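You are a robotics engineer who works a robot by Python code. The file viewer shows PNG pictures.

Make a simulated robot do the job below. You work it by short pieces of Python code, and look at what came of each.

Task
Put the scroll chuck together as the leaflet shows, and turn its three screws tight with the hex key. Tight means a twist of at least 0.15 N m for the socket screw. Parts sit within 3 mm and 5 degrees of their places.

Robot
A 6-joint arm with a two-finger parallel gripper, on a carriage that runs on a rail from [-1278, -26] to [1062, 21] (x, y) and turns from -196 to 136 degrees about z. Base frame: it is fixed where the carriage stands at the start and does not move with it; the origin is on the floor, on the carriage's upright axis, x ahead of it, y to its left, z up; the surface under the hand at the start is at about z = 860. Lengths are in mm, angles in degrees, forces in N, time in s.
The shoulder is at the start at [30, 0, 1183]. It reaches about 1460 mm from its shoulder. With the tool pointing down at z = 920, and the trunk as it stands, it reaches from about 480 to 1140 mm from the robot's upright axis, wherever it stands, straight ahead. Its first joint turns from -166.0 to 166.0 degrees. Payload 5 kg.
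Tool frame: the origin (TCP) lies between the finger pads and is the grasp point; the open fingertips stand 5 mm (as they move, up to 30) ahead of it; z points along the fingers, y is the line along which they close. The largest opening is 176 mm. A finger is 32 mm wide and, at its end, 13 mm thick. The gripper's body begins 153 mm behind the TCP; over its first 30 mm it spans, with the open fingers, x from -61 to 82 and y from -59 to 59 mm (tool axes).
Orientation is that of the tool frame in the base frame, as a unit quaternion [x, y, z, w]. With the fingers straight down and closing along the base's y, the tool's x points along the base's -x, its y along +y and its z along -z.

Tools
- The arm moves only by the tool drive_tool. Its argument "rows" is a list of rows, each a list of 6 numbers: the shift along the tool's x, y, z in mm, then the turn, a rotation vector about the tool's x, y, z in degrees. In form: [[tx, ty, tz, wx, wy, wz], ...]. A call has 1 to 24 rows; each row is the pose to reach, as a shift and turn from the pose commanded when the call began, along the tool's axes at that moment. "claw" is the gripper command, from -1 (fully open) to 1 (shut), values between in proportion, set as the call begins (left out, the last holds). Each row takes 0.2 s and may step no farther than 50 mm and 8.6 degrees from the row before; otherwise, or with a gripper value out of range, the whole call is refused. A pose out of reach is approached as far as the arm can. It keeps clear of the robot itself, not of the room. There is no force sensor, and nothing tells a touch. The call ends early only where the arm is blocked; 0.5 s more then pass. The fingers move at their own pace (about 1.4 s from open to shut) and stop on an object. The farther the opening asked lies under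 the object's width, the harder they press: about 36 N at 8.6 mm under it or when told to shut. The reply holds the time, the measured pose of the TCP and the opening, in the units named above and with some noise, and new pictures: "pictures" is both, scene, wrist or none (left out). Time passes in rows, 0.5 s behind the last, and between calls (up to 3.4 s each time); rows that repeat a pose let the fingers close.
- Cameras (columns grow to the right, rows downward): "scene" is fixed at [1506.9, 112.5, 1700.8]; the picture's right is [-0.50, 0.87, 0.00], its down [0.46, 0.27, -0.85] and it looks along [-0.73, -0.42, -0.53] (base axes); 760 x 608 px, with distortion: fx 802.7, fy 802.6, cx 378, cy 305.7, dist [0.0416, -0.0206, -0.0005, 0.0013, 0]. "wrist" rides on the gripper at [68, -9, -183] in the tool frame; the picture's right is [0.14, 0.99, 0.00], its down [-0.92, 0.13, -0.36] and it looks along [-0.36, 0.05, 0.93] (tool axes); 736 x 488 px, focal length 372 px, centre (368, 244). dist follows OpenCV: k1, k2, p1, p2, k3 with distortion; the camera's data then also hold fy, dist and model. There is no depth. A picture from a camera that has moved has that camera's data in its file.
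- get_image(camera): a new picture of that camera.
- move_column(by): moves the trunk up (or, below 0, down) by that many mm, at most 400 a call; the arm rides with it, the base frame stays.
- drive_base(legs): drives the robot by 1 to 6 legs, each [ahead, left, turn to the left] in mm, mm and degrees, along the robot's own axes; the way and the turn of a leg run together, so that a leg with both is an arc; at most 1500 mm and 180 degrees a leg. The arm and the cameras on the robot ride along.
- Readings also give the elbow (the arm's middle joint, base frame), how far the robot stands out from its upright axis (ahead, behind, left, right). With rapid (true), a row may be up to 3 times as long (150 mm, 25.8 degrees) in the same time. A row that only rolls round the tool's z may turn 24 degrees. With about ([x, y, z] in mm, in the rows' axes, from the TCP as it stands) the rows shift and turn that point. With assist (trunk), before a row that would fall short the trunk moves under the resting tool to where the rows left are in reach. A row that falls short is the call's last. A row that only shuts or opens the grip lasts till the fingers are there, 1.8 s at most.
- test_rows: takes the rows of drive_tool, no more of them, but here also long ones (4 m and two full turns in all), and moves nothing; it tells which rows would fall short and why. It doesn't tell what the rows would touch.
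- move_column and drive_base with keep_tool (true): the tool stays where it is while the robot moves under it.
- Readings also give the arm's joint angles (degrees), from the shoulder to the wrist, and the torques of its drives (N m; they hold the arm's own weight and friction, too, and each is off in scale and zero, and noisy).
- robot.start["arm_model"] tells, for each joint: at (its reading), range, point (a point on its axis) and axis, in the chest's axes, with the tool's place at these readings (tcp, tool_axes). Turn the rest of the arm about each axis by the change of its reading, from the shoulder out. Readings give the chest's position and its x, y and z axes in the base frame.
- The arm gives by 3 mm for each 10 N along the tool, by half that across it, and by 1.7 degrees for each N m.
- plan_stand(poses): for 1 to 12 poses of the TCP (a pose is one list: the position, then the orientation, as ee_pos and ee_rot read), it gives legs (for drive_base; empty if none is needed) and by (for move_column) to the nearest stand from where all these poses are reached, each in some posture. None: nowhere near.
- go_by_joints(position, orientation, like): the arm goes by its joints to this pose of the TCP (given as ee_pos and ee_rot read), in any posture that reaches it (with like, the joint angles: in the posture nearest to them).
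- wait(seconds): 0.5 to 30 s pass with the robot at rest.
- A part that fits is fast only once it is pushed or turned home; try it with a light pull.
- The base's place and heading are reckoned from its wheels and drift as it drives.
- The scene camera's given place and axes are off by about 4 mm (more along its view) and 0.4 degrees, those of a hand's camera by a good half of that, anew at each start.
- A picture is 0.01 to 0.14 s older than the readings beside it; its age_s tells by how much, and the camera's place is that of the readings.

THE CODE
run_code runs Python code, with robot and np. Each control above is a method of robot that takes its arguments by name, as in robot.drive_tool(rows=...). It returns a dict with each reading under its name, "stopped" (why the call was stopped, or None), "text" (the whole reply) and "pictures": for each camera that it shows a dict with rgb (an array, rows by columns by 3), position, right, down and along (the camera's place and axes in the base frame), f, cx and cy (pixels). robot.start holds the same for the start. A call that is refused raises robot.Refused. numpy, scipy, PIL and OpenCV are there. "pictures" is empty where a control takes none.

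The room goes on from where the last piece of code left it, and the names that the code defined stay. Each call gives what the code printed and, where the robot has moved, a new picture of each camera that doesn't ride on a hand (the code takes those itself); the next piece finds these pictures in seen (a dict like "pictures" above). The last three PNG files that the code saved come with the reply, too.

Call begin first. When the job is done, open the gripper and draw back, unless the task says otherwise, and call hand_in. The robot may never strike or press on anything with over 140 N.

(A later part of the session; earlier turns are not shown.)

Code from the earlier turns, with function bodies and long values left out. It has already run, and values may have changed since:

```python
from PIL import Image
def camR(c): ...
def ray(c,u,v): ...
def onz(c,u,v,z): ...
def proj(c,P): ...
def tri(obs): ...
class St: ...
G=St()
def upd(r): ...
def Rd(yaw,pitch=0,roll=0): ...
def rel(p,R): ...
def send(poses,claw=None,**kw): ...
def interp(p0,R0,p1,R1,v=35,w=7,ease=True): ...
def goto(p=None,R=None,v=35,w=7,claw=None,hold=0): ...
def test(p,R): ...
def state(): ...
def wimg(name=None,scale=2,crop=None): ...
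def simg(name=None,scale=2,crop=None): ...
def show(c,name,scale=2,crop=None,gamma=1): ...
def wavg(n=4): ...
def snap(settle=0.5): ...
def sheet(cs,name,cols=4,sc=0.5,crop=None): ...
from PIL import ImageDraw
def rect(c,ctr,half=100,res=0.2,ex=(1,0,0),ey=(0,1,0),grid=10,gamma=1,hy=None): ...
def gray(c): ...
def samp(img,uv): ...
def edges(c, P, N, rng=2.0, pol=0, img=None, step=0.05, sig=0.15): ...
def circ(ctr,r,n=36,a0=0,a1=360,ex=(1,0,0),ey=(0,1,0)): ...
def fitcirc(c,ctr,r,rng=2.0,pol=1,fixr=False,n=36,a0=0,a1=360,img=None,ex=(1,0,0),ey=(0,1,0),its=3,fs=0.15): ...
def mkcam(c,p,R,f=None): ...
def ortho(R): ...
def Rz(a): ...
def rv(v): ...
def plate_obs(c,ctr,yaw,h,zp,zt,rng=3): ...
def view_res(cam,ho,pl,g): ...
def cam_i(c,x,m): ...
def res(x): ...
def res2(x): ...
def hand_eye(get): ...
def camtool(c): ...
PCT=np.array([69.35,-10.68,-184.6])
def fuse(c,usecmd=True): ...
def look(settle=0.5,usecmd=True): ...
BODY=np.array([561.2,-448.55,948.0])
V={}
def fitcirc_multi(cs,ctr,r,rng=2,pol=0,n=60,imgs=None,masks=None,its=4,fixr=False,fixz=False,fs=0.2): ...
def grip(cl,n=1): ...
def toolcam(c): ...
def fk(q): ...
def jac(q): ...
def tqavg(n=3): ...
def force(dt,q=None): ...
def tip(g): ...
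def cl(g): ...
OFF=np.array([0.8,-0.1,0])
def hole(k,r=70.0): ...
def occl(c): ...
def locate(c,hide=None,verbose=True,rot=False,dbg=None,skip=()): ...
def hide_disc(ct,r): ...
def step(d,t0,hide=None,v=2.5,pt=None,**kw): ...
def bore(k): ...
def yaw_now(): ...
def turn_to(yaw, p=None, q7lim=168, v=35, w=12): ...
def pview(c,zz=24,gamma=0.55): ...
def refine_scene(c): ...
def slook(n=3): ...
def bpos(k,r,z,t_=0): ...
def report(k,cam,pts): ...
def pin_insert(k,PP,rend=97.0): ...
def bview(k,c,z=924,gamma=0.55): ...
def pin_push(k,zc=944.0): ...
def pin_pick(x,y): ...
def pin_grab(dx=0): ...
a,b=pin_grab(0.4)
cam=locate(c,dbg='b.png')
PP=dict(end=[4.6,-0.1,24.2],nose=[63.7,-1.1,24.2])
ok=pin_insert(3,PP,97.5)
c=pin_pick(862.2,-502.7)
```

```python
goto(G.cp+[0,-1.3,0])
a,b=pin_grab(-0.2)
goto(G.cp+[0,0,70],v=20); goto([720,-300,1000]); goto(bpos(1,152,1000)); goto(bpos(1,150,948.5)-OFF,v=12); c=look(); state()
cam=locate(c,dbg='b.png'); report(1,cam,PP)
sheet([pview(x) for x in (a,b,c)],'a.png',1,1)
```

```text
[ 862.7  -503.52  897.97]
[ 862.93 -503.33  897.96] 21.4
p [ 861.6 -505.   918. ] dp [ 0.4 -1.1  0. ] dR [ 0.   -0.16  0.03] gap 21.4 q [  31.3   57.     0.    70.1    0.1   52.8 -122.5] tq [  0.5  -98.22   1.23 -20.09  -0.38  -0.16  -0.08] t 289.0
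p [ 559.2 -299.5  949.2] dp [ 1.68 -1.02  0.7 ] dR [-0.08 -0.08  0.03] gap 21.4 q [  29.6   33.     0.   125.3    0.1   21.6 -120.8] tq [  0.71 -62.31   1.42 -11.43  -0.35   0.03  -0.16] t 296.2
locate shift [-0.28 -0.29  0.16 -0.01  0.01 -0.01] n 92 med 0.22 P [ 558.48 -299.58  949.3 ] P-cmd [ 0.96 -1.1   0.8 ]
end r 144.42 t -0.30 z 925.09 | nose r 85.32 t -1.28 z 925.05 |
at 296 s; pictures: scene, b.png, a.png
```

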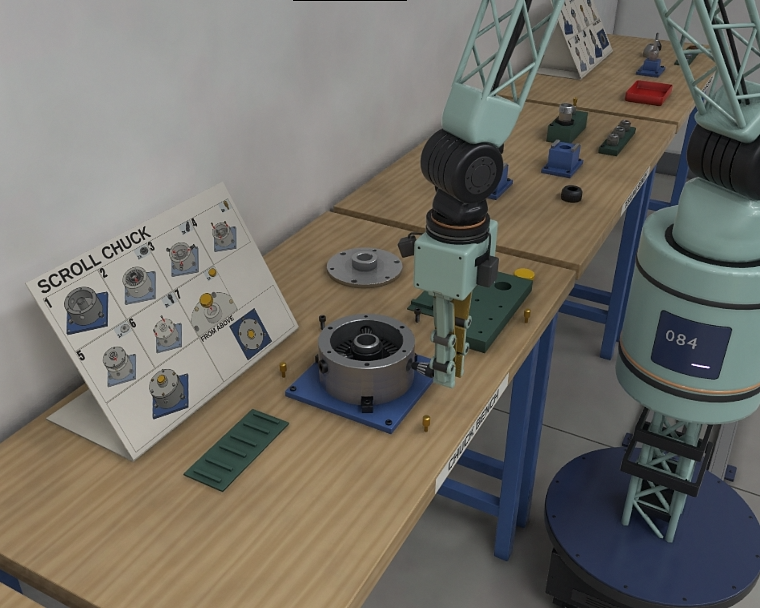

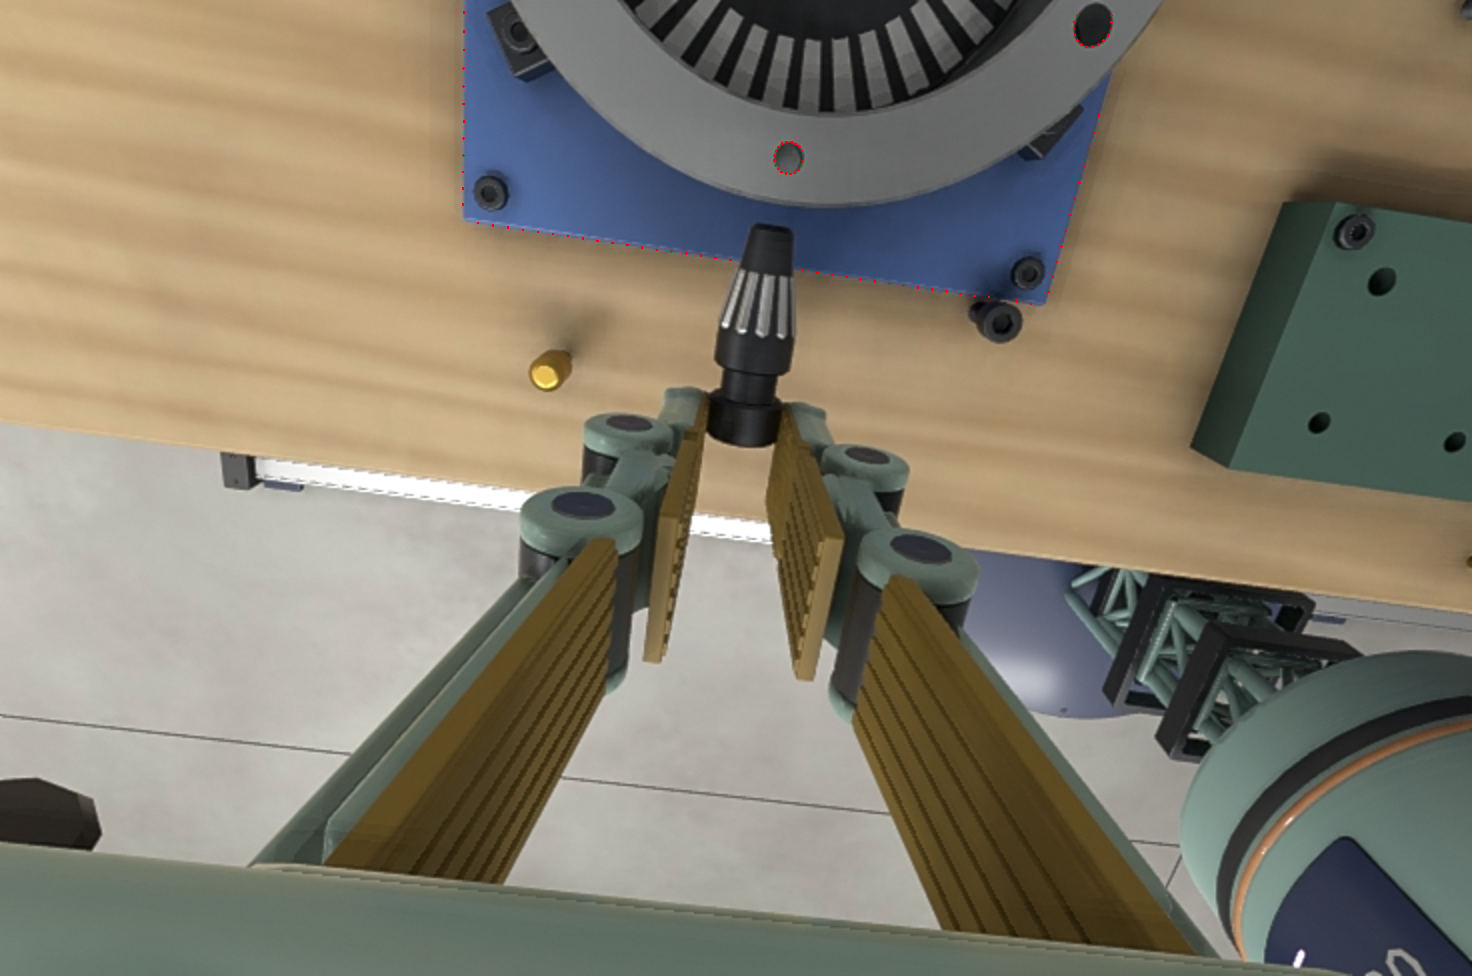

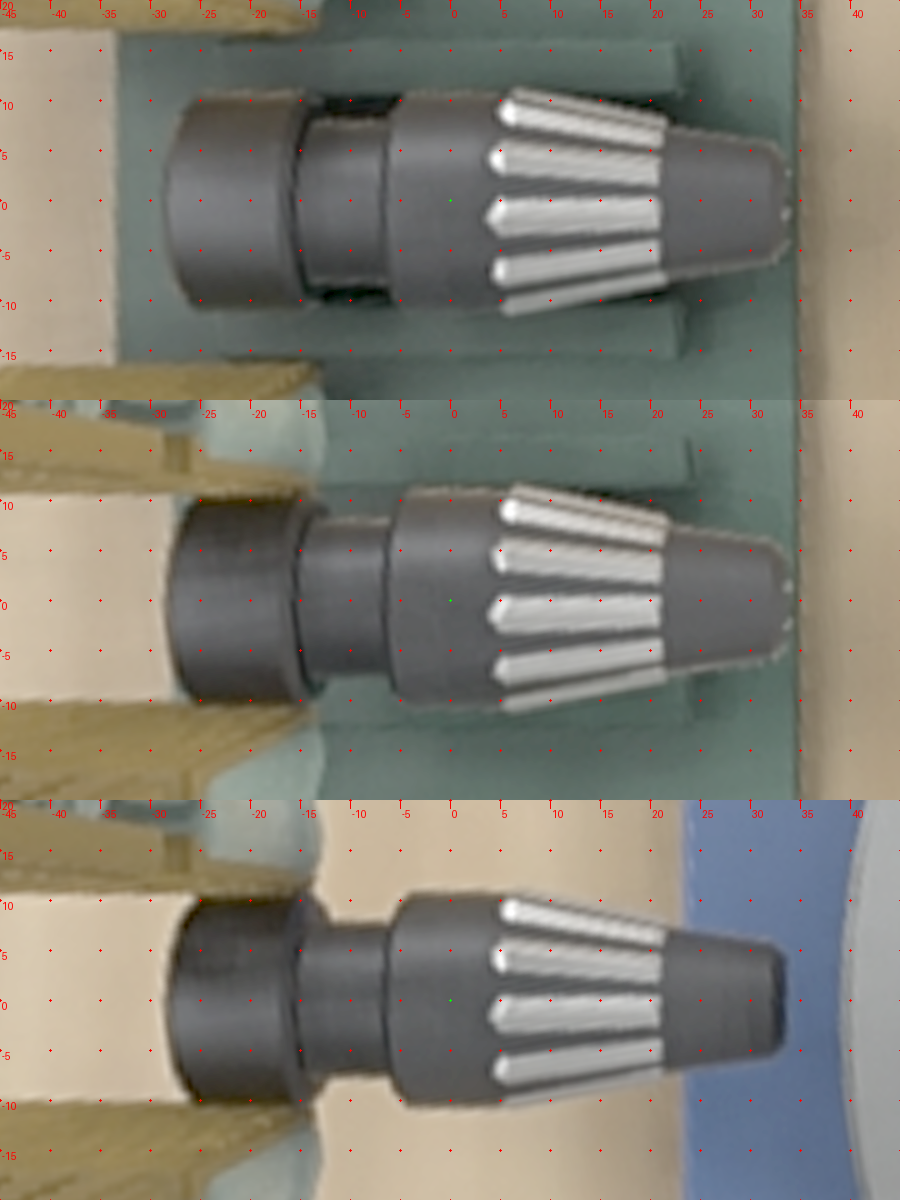

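```python
PP=dict(end=[4.6,-0.1,24.0],nose=[63.7,-0.1,24.0])
goto(bpos(1,148,947.8,0.2)-OFF); c=look(); report(1,locate(c),PP)
ok=pin_insert(1,PP,97.5)
if ok:
    ims=pin_push(1)
    goto(bpos(1,116,944)-OFF,v=5); goto(bpos(1,125,1020),v=15,claw=cl(110))
    goto([561,-410,1010]); c=look(); cam=locate(c)
    Image.fromarray(rect(cam,[BODY[0],BODY[1],924],100,0.18,gamma=0.6)).save('a.png')
```

```text
locate shift [ 0.07  0.37 -0.08 -0.   -0.01  0.  ] n 97 med 0.2 P [ 558.25 -301.44  947.78] P-cmd [ 0.89 -0.96 -0.02]
end r 142.54 t 0.03 z 923.78 | nose r 83.44 t 0.15 z 923.79 | 
rc 138.0 Fn -0.2 Ft 0.2 Fz -0.7 gap 21.4  end r 132.44 t 0.05 z 924.39 | nose r 73.34 t 0.09 z 924.45 | 
rc 128.0 Fn 0.3 Ft -0.3 Fz -0.4 gap 21.4  end r 123.24 t -0.31 z 923.81 | nose r 64.14 t -0.24 z 923.78 | 
rc 124.0 Fn 0.3 Ft 0.0 Fz -1.0 gap 21.4  end r 119.33 t -0.24 z 924.24 | nose r 60.23 t -0.15 z 924.23 | 
rc 120.0 Fn 0.2 Ft 0.0 Fz -1.7 gap 21.4  end r 115.31 t -0.16 z 924.33 | nose r 56.21 t -0.09 z 924.36 | 
rc 116.0 Fn 0.3 Ft -0.3 Fz -2.7 gap 21.4  end r 111.43 t -0.06 z 924.68 | nose r 52.33 t 0.01 z 924.61 | 
rc 112.0 Fn 0.1 Ft 1.2 Fz -1.5 gap 21.4  end r 106.59 t -0.76 z 923.70 | nose r 47.49 t -0.65 z 923.70 | 
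rc 108.0 Fn 0.4 Ft -0.3 Fz -2.9 gap 21.4  end r 102.66 t -0.55 z 923.94 | nose r 43.56 t -0.47 z 923.96 | 
rc 104.0 Fn 1.0 Ft 1.3 Fz -5.5 gap 21.4  end r 99.68 t -0.47 z 924.32 | nose r 40.58 t -0.34 z 924.16 | 
rc 101.0 Fn 0.5 Ft 0.1 Fz -6.3 gap 21.4  end r 96.16 t -0.36 z 924.39 | nose r 37.06 t -0.30 z 924.23 | 
rc 98.0 Fn 0.1 Ft 0.0 Fz -3.8 gap 21.4  end r 93.20 t 0.10 z 924.38 | nose r 34.10 t 0.14 z 924.34 | 
rc 97.5 Fn 0.2 Ft -0.3 Fz -3.3 gap 21.4  end r 92.36 t -0.38 z 924.00 | nose r 33.26 t -0.32 z 923.98 | 
rc 108.0 Fn -0.2 Ft 0.2 Fz 0.5  edge r 90.76 t -0.27 z 924.80 | 
rc 106.0 Fn 0.2 Ft 0.1 Fz -0.3  edge r 88.58 t -0.42 z 924.82 | 
rc 104.0 Fn 0.1 Ft -0.1 Fz -0.1  edge r 86.38 t -0.51 z 924.81 | 
rc 102.5 Fn 2.1 Ft -0.4 Fz -0.1  edge r 85.84 t -0.10 z 924.01 | 
rc 101.5 Fn 3.4 Ft -0.9 Fz -0.6  edge r 85.50 t 0.13 z 924.03 | 
rc 100.5 Fn 3.8 Ft -1.2 Fz -0.8  edge r 85.49 t 0.13 z 924.02 | 
rc 99.5 Fn 8.1 Ft -0.7 Fz -1.9  edge r 85.30 t 0.08 z 924.07 | 
locate shift [ 0.56 -0.43  0.44  0.01 -0.01  0.  ] n 158 med 0.33 P [ 563.1  -410.65 1011.43] P-cmd [ 2.1  -0.65  1.43]
at 331 s; pictures: scene, a.png
```

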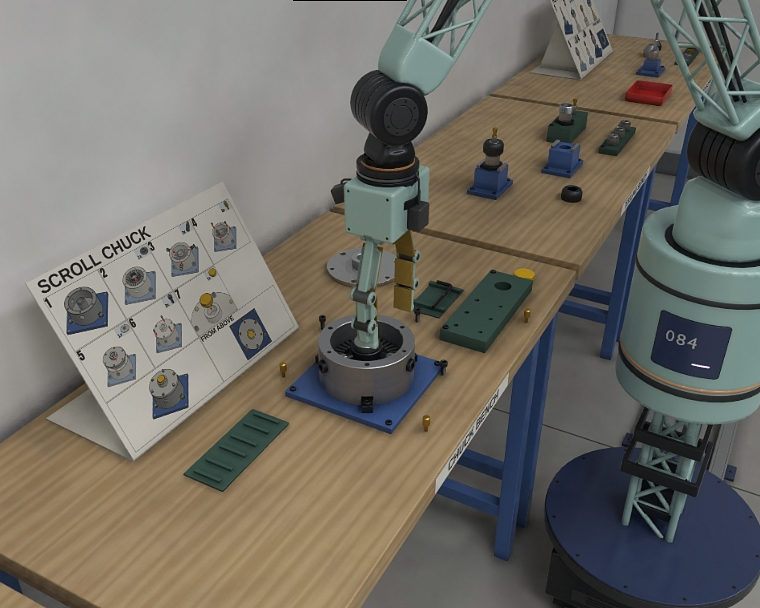

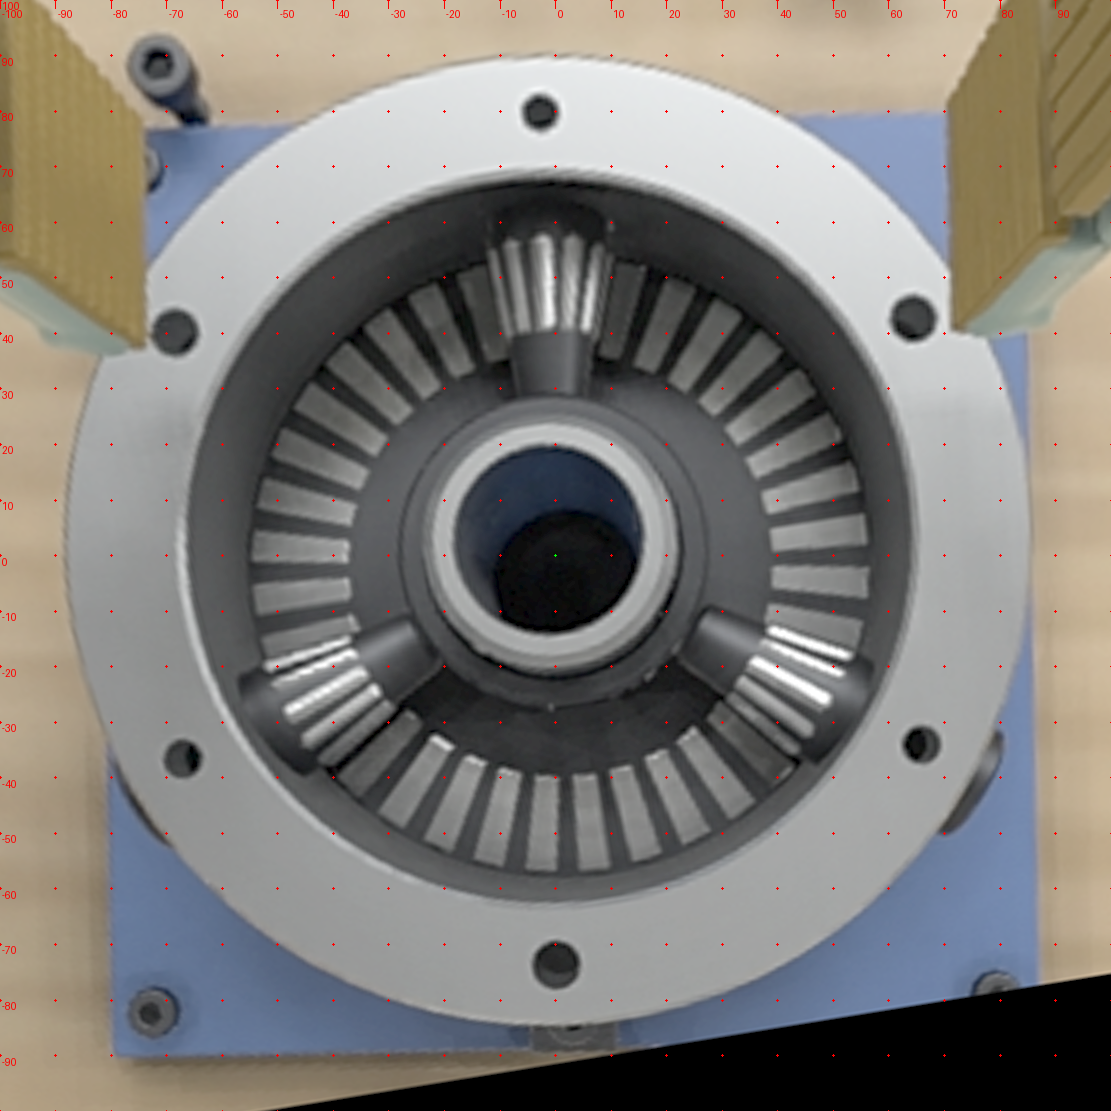

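```python
goto([600,-330,1030],v=25); turn_to(100,[640,-300,1030]); goto([620,-285,1000],Rd(80,-20)); goto([600,-270,950],Rd(70,-40),v=15); state()
c=look(); V['pn1']=locate(c)
show(c,'b.png')
goto([620,-285,1000],Rd(80,-20),v=20); goto([625,-305,970],Rd(90,0),v=20); c=look(); V['pn2']=locate(c); show(c,'a.png')
```

```text
p [ 602.9 -270.5  949. ] dp [ 2.9 -0.5 -1. ] dR [-0.12 -0.25 -0.02] gap 109.6 q [  6.1  41.5   0.  121.  -59.1  46.7 156.8] tq [  0.99 -69.83   1.59  -9.26  -0.88   1.3   -0.09] t 341.4
locate shift [ 1.36  0.65 -0.14 -0.01  0.01  0.  ] n 113 med 0.63 P [ 603.35 -269.68  949.32] P-cmd [ 3.35  0.32 -0.68]
locate shift [ 0.07 -0.77 -0.45  0.01  0.    0.04] n 112 med 0.21 P [ 625.94 -306.8   969.39] P-cmd [ 0.94 -1.8  -0.61]
at 345 s; pictures: scene, b.png, a.png
```

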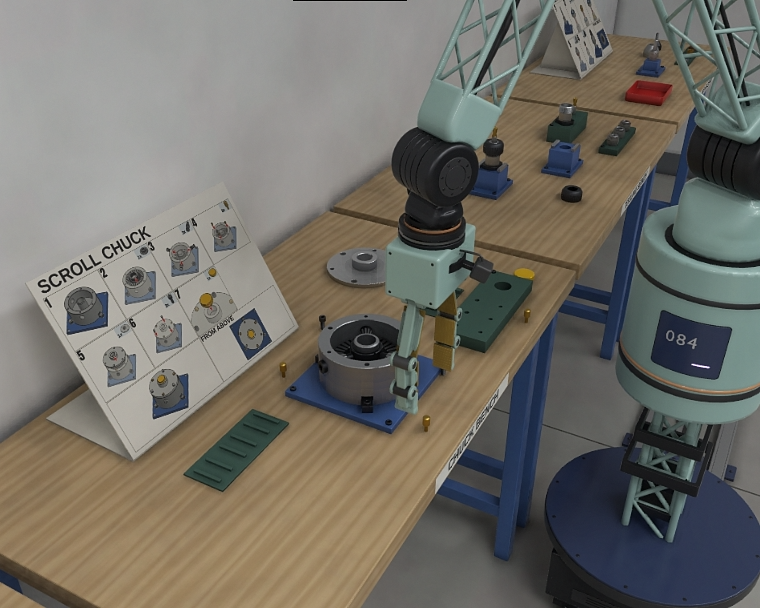

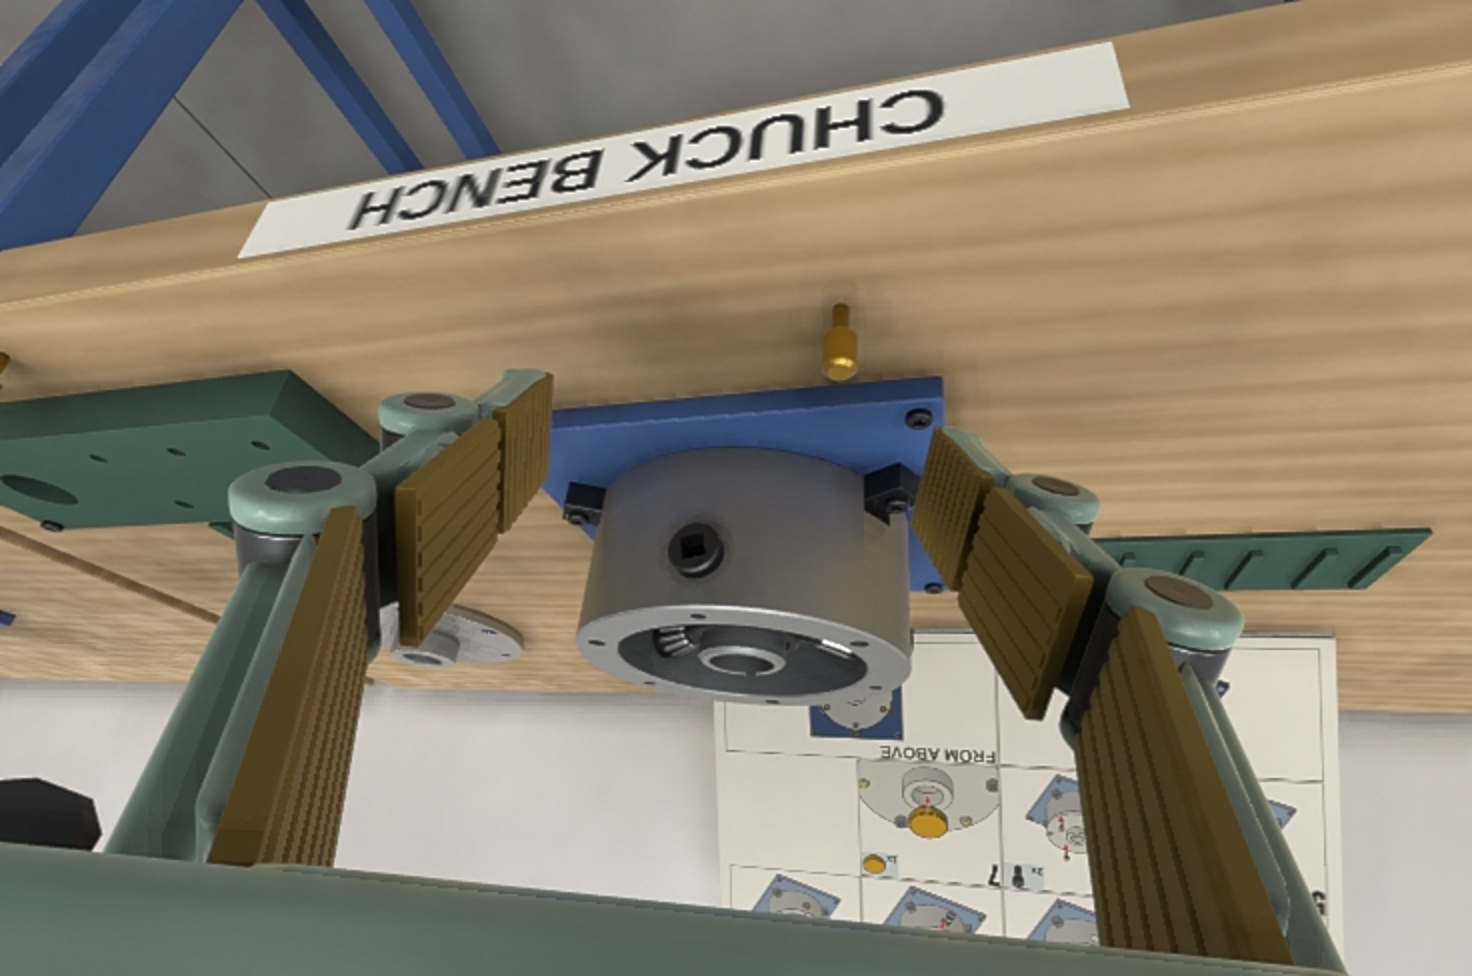

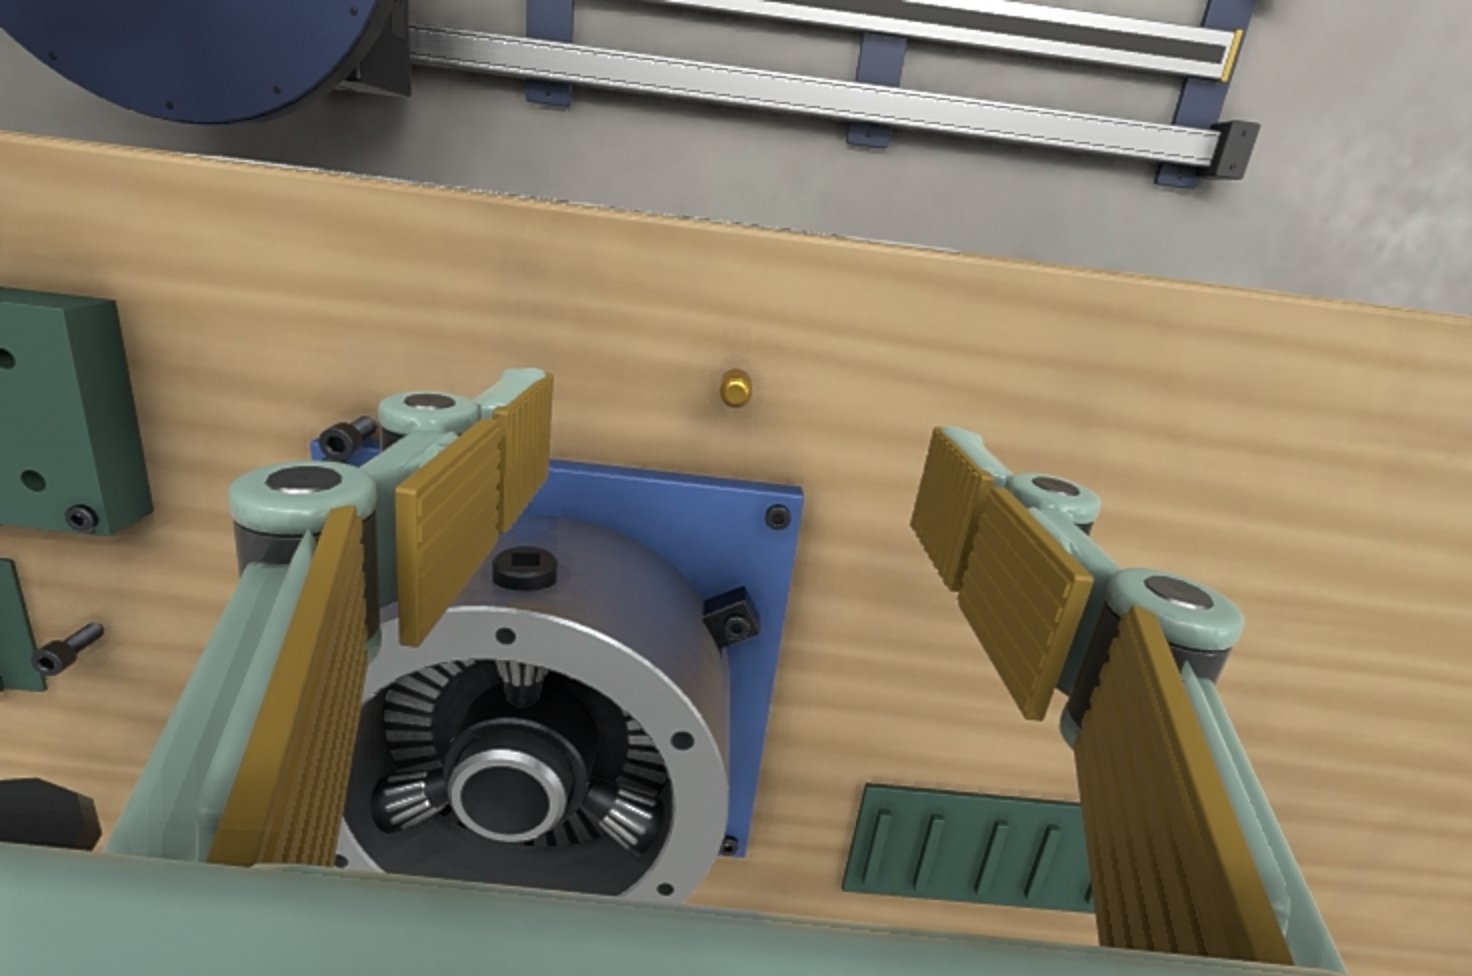

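```python
def side(c,P,half=12,hy=24,res=0.06,gamma=0.7,grid=2):
    d=np.array(P)-c['position']; d[2]=0; d/=np.linalg.norm(d); ex=np.array([d[1],-d[0],0])
    return rect(c,P,half,res,ex=ex,ey=(0,0,1),hy=hy,grid=grid*2,gamma=gamma)
P2,e=tri([(V['pn1'],841/2-.25,374/2-.25),(V['pn2'],736/2-.25,391/2-.25)]); print(P2,e)
S3,e=tri([(V['h1'],380/1.5-.2,(905-732)/1.5-.2),(V['pn2'],338/2-.25,442/2-.25),(V['after_scroll'],423/1.5-.2,48/1.5-.2)]); print(S3,e)
s_=slook()
sheet([side(V['pn1'],[P2[0],P2[1],880]),side(s_,[P2[0],P2[1],880]),side(V['h1'],[S3[0],S3[1],880]),side(s_,[S3[0],S3[1],880])],'a.png',4,0.9)
```

```text
[ 625.09 -302.61  890.78] [array([-0.6, -0.1]), array([0.5, 0.2])]
[ 478.72 -343.52  887.  ] [array([ 0.7, -0.2]), array([-0.6,  0.1]), array([-0.1,  0. ])]
at 345 s; pictures: a.png
```

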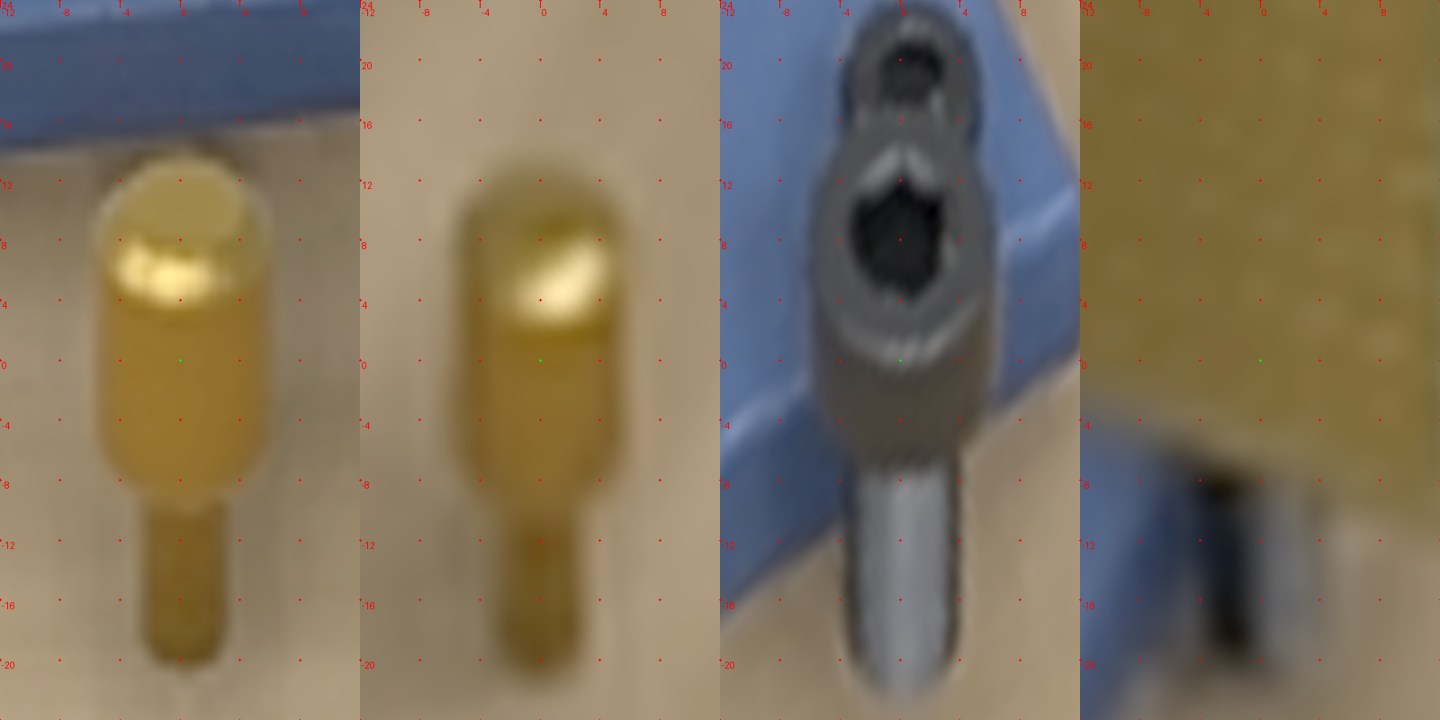

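```python
def tview(c,z,ctr=(0,0),half=14,res=0.06,gamma=0.7,circles=(),grid=2):
    # tool-frame view on plane z; picture right = tool +y, picture up = tool +x
    tc=toolcam(c); a=rect(tc,[ctr[0],ctr[1],z],half,res,ex=(0,1,0),ey=(1,0,0),grid=grid,gamma=gamma)
    im=Image.fromarray(a); d=ImageDraw.Draw(im)
    for (x,y,zz,r) in circles:
        P,_=circ([x,y,zz],r,60); Q=PCT+(P-PCT)*((z-PCT[2])/(zz-PCT[2]))
        for q in Q:
            u=(q[1]-ctr[1]+half)/res; v=(half-(q[0]-ctr[0]))/res; d.point([u,v],fill=(0,255,255)); d.point([u+1,v],fill=(0,255,255))
    return np.array(im)
def intool(c,P): return c['R'].T@(np.array(P,float)-c['P'])
def pin_circ(x,y,zt,x2=None,y2=None):
    x2=x if x2 is None else x2; y2=y if y2 is None else y2
    f=lambda h:(x+(x2-x)*h/30,y+(y2-y)*h/30,zt+h)
    return [f(0)+(3.8,),f(2)+(5.6,),f(15)+(5.6,),f(29.6)+(2.75,)]
grip(cl(26))
goto(np.array([P2[0],P2[1],925])-OFF,v=12); c=look(); cam=locate(c); p=intool(cam,[P2[0],P2[1],891]); print(p)
a=tview(c,p[2],circles=pin_circ(*p))
goto(np.array([P2[0],P2[1],906])-OFF,v=6); c=look(); cam=locate(c); p=intool(cam,[P2[0],P2[1],891]); print(p)
sheet([a,tview(c,p[2],circles=pin_circ(*p)),tview(c,p[2])],'a.png',3,1)
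```

```text
locate shift [ 0.25  0.61 -0.03  0.   -0.    0.  ] n 84 med 0.09 P [ 624.83 -302.63  925.2 ] P-cmd [ 0.55 -0.12  0.2 ]
[ 0.03  0.28 34.2 ]
locate shift [ 0.96  0.01 -0.1   0.   -0.    0.  ] n 42 med 0.11 P [ 626.21 -302.53  905.73] P-cmd [ 1.92 -0.02 -0.27]
[-0.09 -1.14 14.73]
at 350 s; pictures: scene, a.png
```

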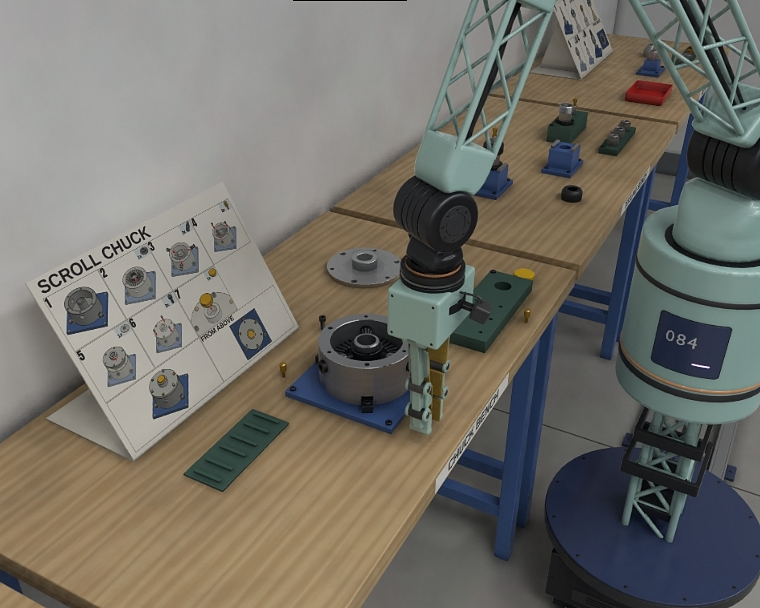

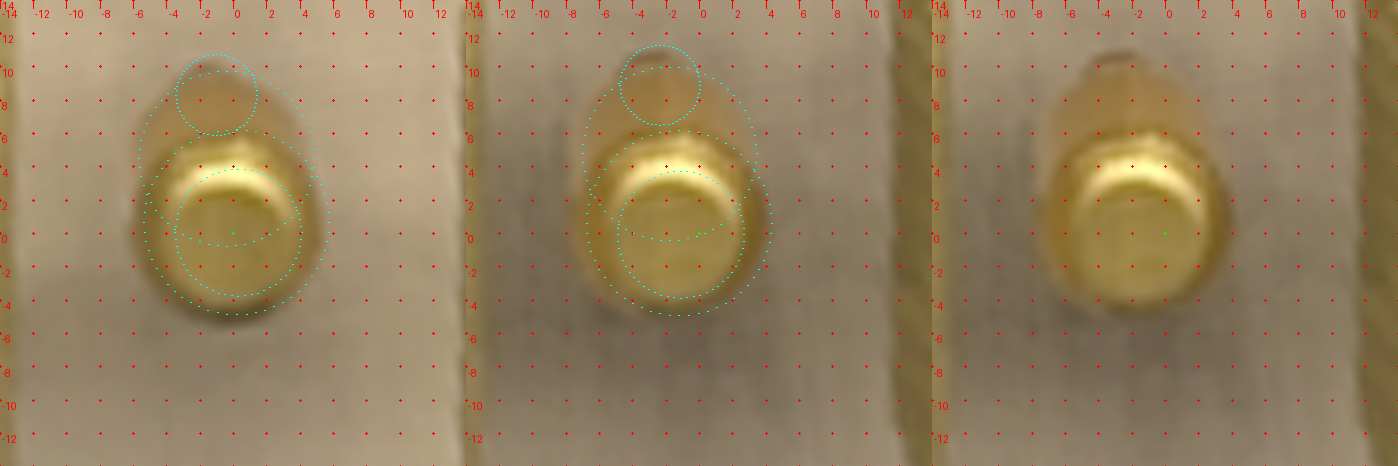

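```python
P2=P2+np.array([-0.6,-0.3,0])
def centre_on(P,tol=0.35,n=4,**kw):
    for i in range(n):
        c=look(); cam=locate(c,verbose=False,**kw); p=intool(cam,P); print('in tool',p)
        if abs(p[1])<tol and abs(p[0])<1.0: break
        if i<n-1: goto(G.cp+G.cR@np.array([p[0],p[1],0])*0.8,v=2)
    return c,p
c,p=centre_on([P2[0],P2[1],891])
sheet([tview(c,p[2],circles=pin_circ(*p)),tview(c,p[2])],'a.png',2,1)
```

```text
in tool [-0.36 -1.76 14.76]
in tool [ 0.93  0.12 14.62]
at 352 s; pictures: scene, a.png
```

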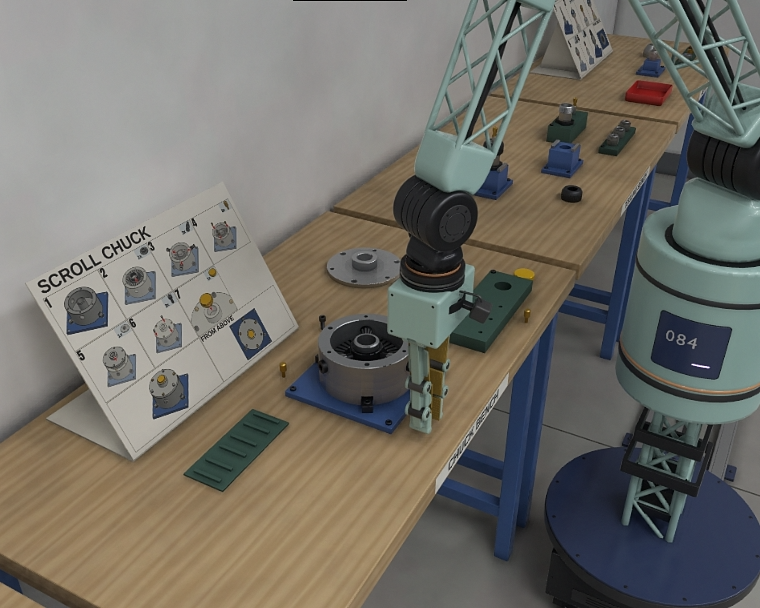

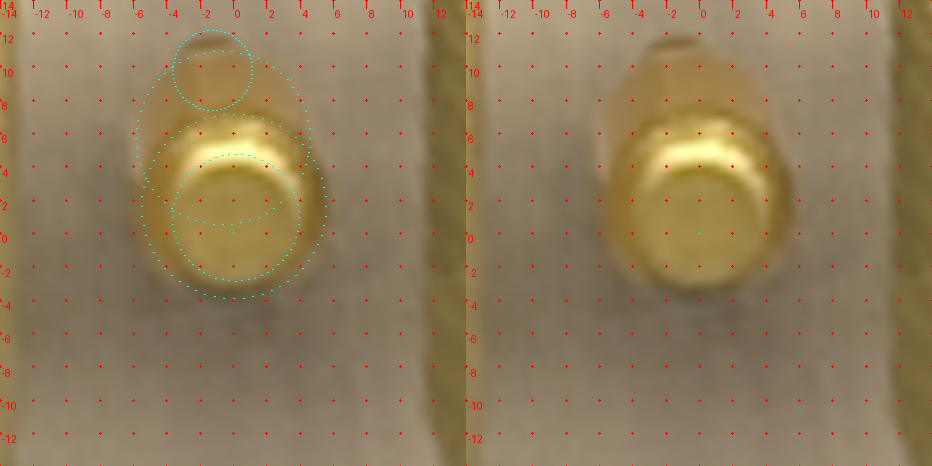

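```python
p0=p.copy()
grip(cl(16),2); print(G.gap); grip(1,3); c1=look(); print(G.gap)
goto(G.cp+[0,0,15],v=4); goto(G.cp+[0,0,100],v=20); c2=look()
goto(hole(1)+[0,0,52]-OFF,v=20); c3=look(); cam=locate(c3,skip=(1,)); state()
sheet([tview(x,p0[2],circles=pin_circ(p0[0],0,p0[2])) for x in (c1,c2,c3)]+[tview(x,p0[2]) for x in (c1,c2,c3)],'a.png',3,1)
s_=slook(); P=cam['P']+cam['R']@np.array([p0[0],0,30])
Image.fromarray(side(s_,P,25,30,0.08,grid=2.5)).save('b.png')
```

```text
16.0
11.7
locate shift [ 0.17  0.4   0.16 -0.    0.    0.1 ] n 71 med 0.13 P [ 560.03 -377.57 1000.47] P-cmd [0.98 0.9  0.47]
p [ 559.6 -377.8 1000.6] dp [0.54 0.66 0.6 ] dR [-0.08 -0.08 -0.16] gap 11.7 q [ 35.5  31.1   0.  118.5   0.   30.5  54.7] tq [  0.74 -62.85   1.17 -14.61  -0.31   0.02  -0.15] t 360.1
at 360 s; pictures: scene, a.png, b.png
```

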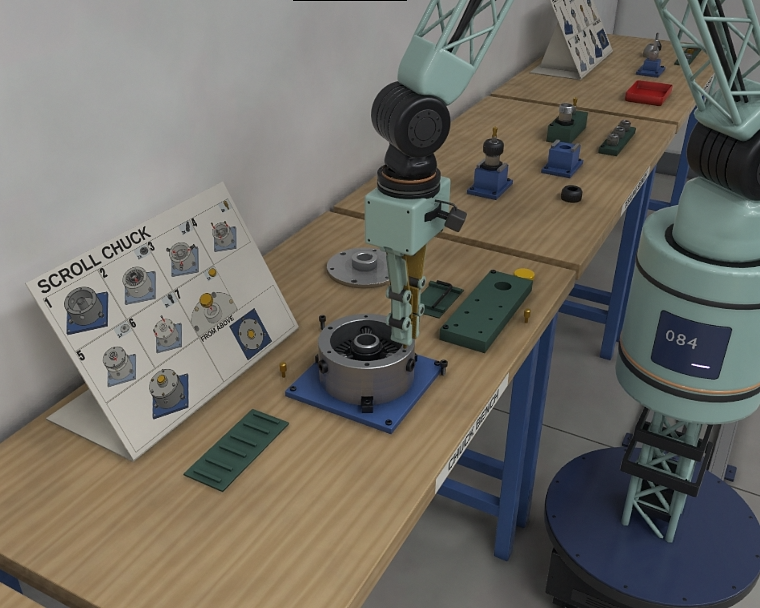

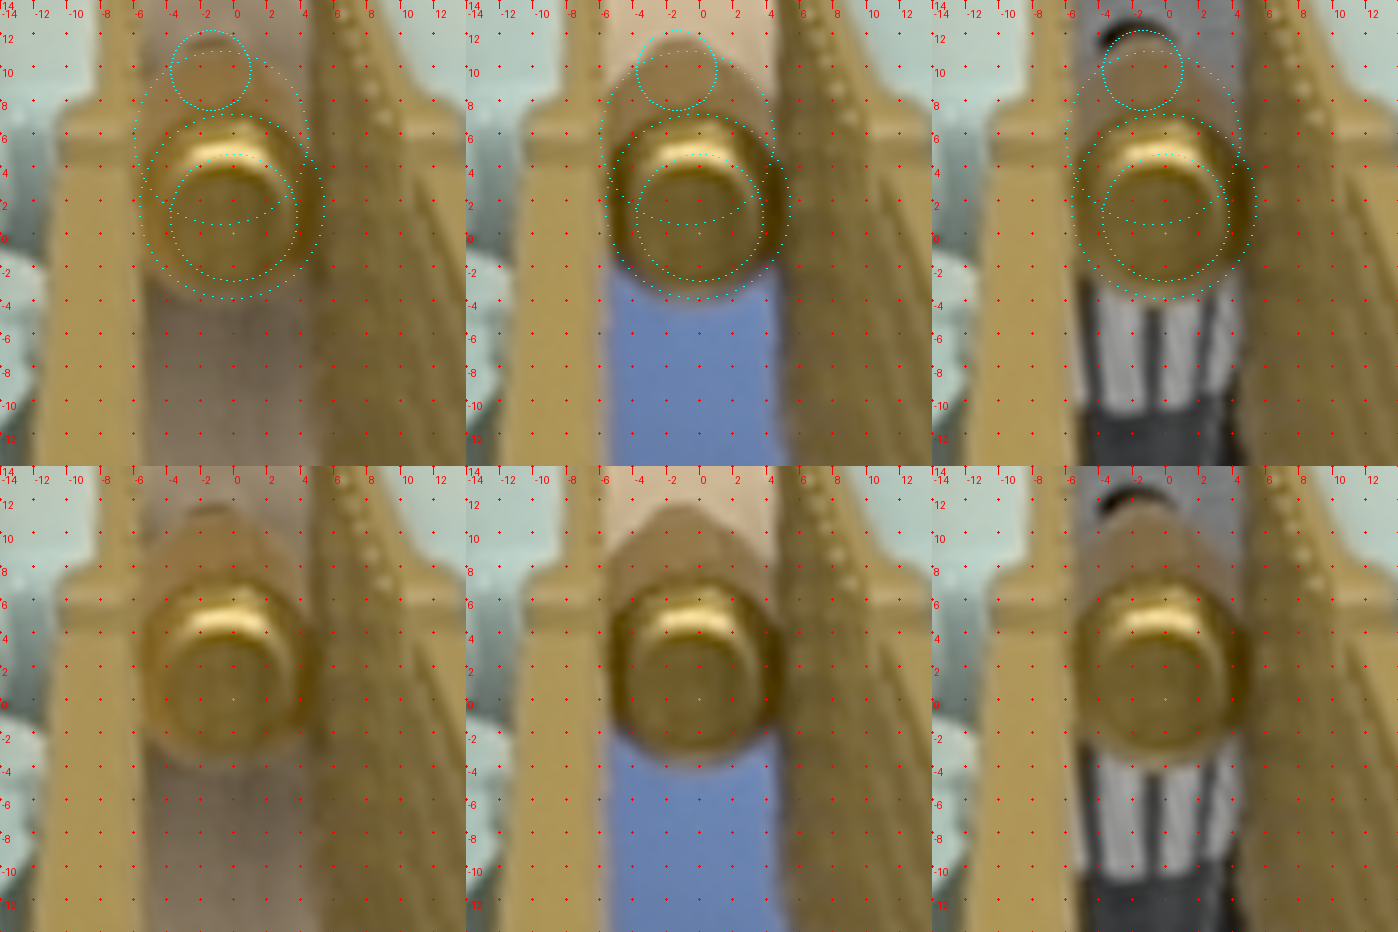

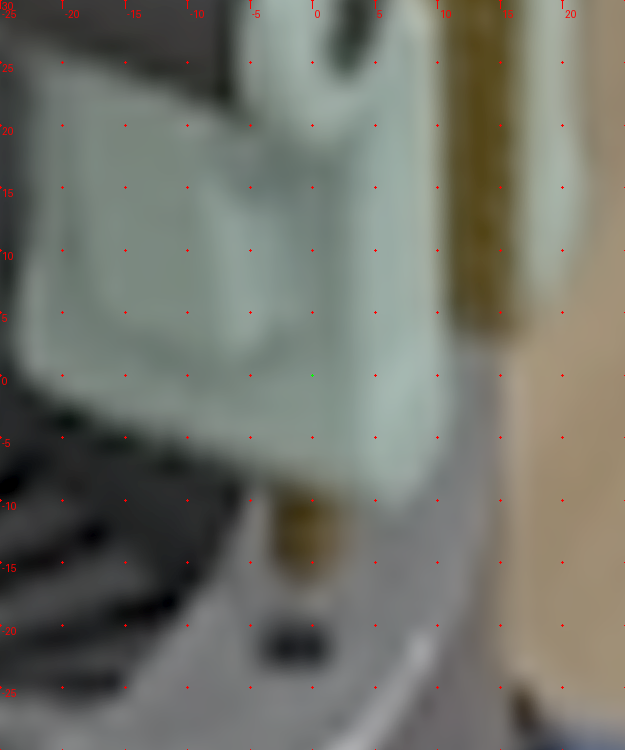

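```python
def align(pt,target,tol=0.2,n=8,gain=0.7,locf=None,**kw):
    locf=locf or locate
    for i in range(n):
        c=look(); cam=locf(c,verbose=False,**kw); e=cam['P']+cam['R']@pt-target; G.cam=cam; print(' align e',e)
        if np.hypot(e[0],e[1])<tol: break
        if i<n-1: goto(G.cp-np.array([e[0],e[1],0])*gain,v=2)
    return e
def lower(pt,target,zstop,dz=1.0,fmax=4.0,locf=None,corr=0.5,t0=None,**kw):
    locf=locf or locate
    t0=tqavg(2) if t0 is None else t0; e=G.cam['P']+G.cam['R']@pt-target
    for i in range(40):
        d=np.array([-e[0]*corr,-e[1]*corr,-(dz(e[2]) if callable(dz) else dz)])
        goto(G.cp+d,v=1.5); F=force(tqavg(1)-t0); c=look(0,False); cam=locf(c,verbose=False,**kw); G.cam=cam
        e=cam['P']+cam['R']@pt-target; print(' e',e,'P-cmd',cam['P']-G.cp,'F',F,'gap',G.gap)
        if F[2]>fmax or e[2]<zstop: break
    G.t0=t0
    return e,F
TIP=np.array([0.7,-0.15,44.7])
goto(G.cp+[0,-1,-5.5],v=3)
align(TIP,hole(1),skip=(1,))
e,F=lower(TIP,hole(1),-4,skip=(1,))
sheet([tview(G.cam,14.6)],'a.png',1,1)
```

```text
align e [-0.38  0.54  1.63]
 align e [ 0.1  -0.61  1.6 ]
 align e [0.96 0.03 1.64]
 align e [0.46 0.92 2.45]
 align e [-0.46  0.51  2.47]
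 align e [-0.72 -1.17  2.3 ]
 align e [-0.76 -1.09  1.36]
 align e [1.03 0.08 1.58]
 e [1.1  0.01 1.61] P-cmd [ 2.08 -0.45  0.81] F [-0.08 -0.09  0.45] gap 11.7
 e [ 0.6   0.9  -0.67] P-cmd [ 2.16  0.56 -0.47] F [-0.   -0.02 -0.02] gap 11.7
 e [-0.3   0.04 -1.89] P-cmd [ 1.54 -0.11 -0.7 ] F [-0.14  1.91 -0.4 ] gap 11.7
 e [-0.12  0.01 -1.96] P-cmd [ 1.6  -0.17  0.24] F [-0.44  2.73 -0.01] gap 11.7
 e [-0.02 -0.19 -3.15] P-cmd [ 1.66 -0.29  0.05] F [-0.97  2.54 -0.02] gap 11.7
 e [-0.11 -0.27 -4.  ] P-cmd [ 1.5  -0.57  0.19] F [-0.83  2.57 -0.09] gap 11.7
at 375 s; pictures: scene, a.png
```

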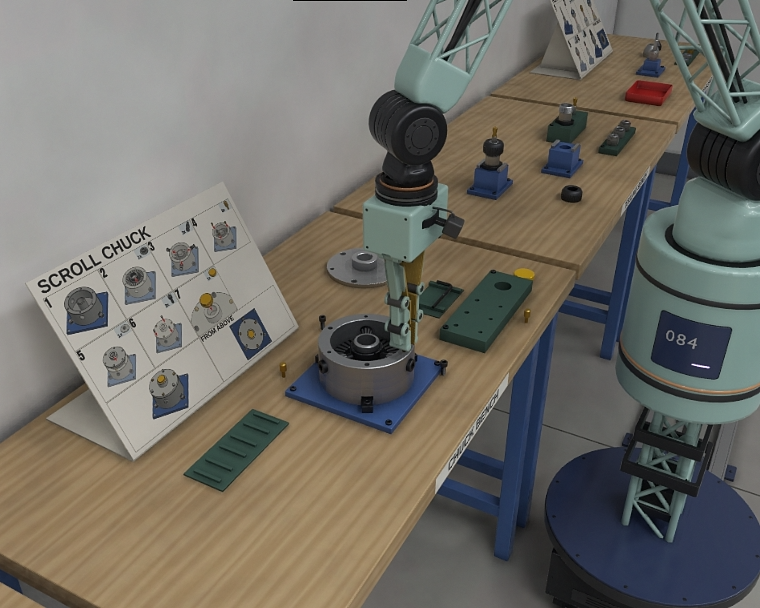

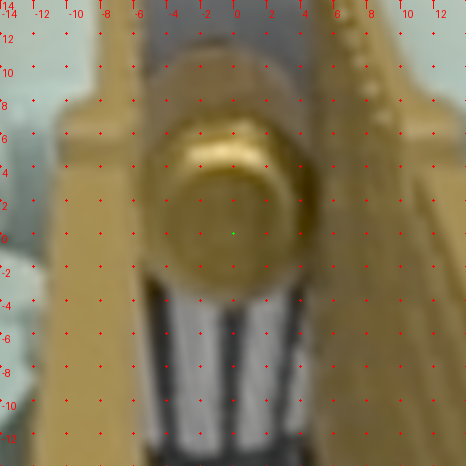

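```python
goto(G.cp+[0.2,0.7,0]); 
e,F=lower(TIP,hole(1),-18,dz=lambda z:3 if z>-11 else 1.0,fmax=10,corr=0,t0=G.t0,skip=(1,))
sheet([tview(G.cam,14.6)],'a.png',1,1)
```

```text
e [ 0.16  0.22 -7.7 ] P-cmd [ 1.55 -0.47 -0.5 ] F [-0.36 -0.46 -0.76] gap 11.7
 e [  0.09   0.22 -10.25] P-cmd [ 1.47 -0.46 -0.05] F [-0.12 -0.13 -0.42] gap 11.7
 e [ -0.1    0.86 -13.24] P-cmd [ 1.33  0.16 -0.04] F [ 0.23 -0.5  -0.44] gap 11.7
 e [  0.18   0.21 -13.43] P-cmd [ 1.59 -0.61  0.76] F [-0.5   1.02  2.45] gap 11.7
 e [  0.18   0.17 -13.48] P-cmd [ 1.57 -0.6   1.72] F [-0.45  0.44  5.62] gap 11.7
 e [  0.17   0.18 -13.46] P-cmd [ 1.56 -0.59  2.73] F [-0.36  0.61  6.38] gap 11.7
 e [  0.17   0.19 -13.36] P-cmd [ 1.63 -0.67  3.83] F [-0.92  2.21  9.16] gap 11.7
 e [  0.22   0.11 -13.5 ] P-cmd [ 1.65 -0.75  4.69] F [-1.28  2.72 11.95] gap 11.7
at 383 s; pictures: scene, a.png
```

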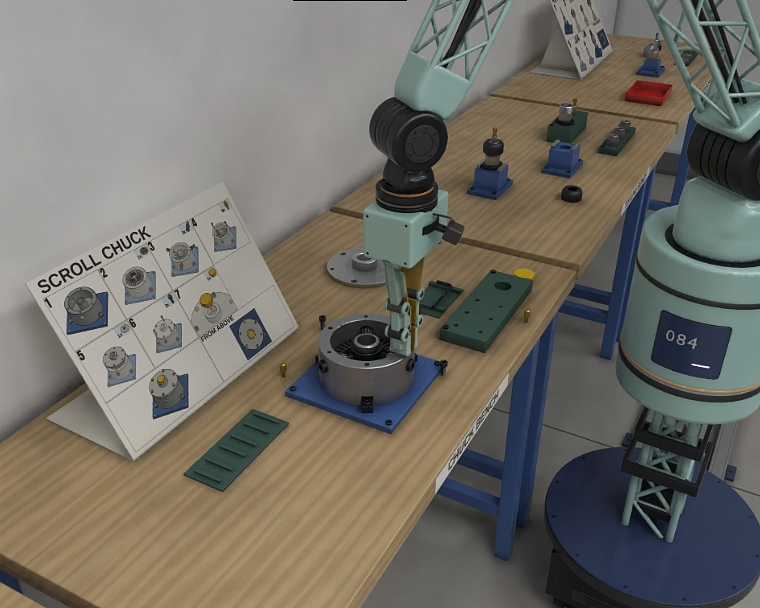

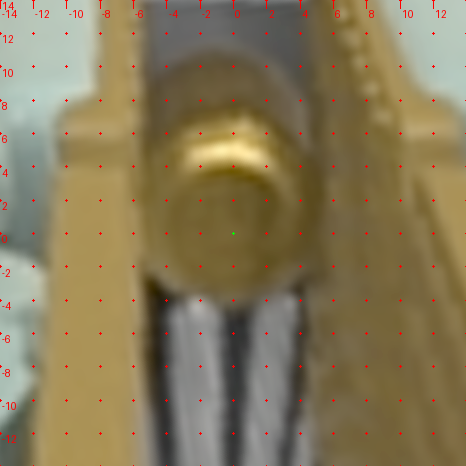

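```python
goto(G.cp+[0,0,3.5],v=2); grip(cl(22),2); goto(G.cp+[0,0,25],v=6); goto([575,-350,1030],v=15,claw=cl(90))
goto([575,-340,1020],Rd(75,-20)); goto([570,-335,990],Rd(70,-45),v=12); state(); c=look(); cam=locate(c,skip=(1,))
s_=slook()
sheet([side(cam,hole(1)+[0,0,6],14,16,0.05,grid=1),side(s_,hole(1)+[0,0,6],14,16,0.05,grid=1)],'a.png',2,1); show(c,'b.png')
```

```text
p [ 571.6 -335.8  990.9] dp [ 1.6 -0.8  0.9] dR [-0.28  0.05 -0.02] gap 90.3 q [ 10.3  39.1   0.  123.  -64.7  50.7 156.9] tq [  0.59 -66.38   1.39  -9.14  -1.06   1.44  -0.08] t 390.7
locate shift [ 0.37  0.4   0.42 -0.   -0.    0.  ] n 116 med 0.32 P [ 571.54 -334.66  990.29] P-cmd [1.54 0.34 0.29]
at 391 s; pictures: scene, a.png, b.png
```

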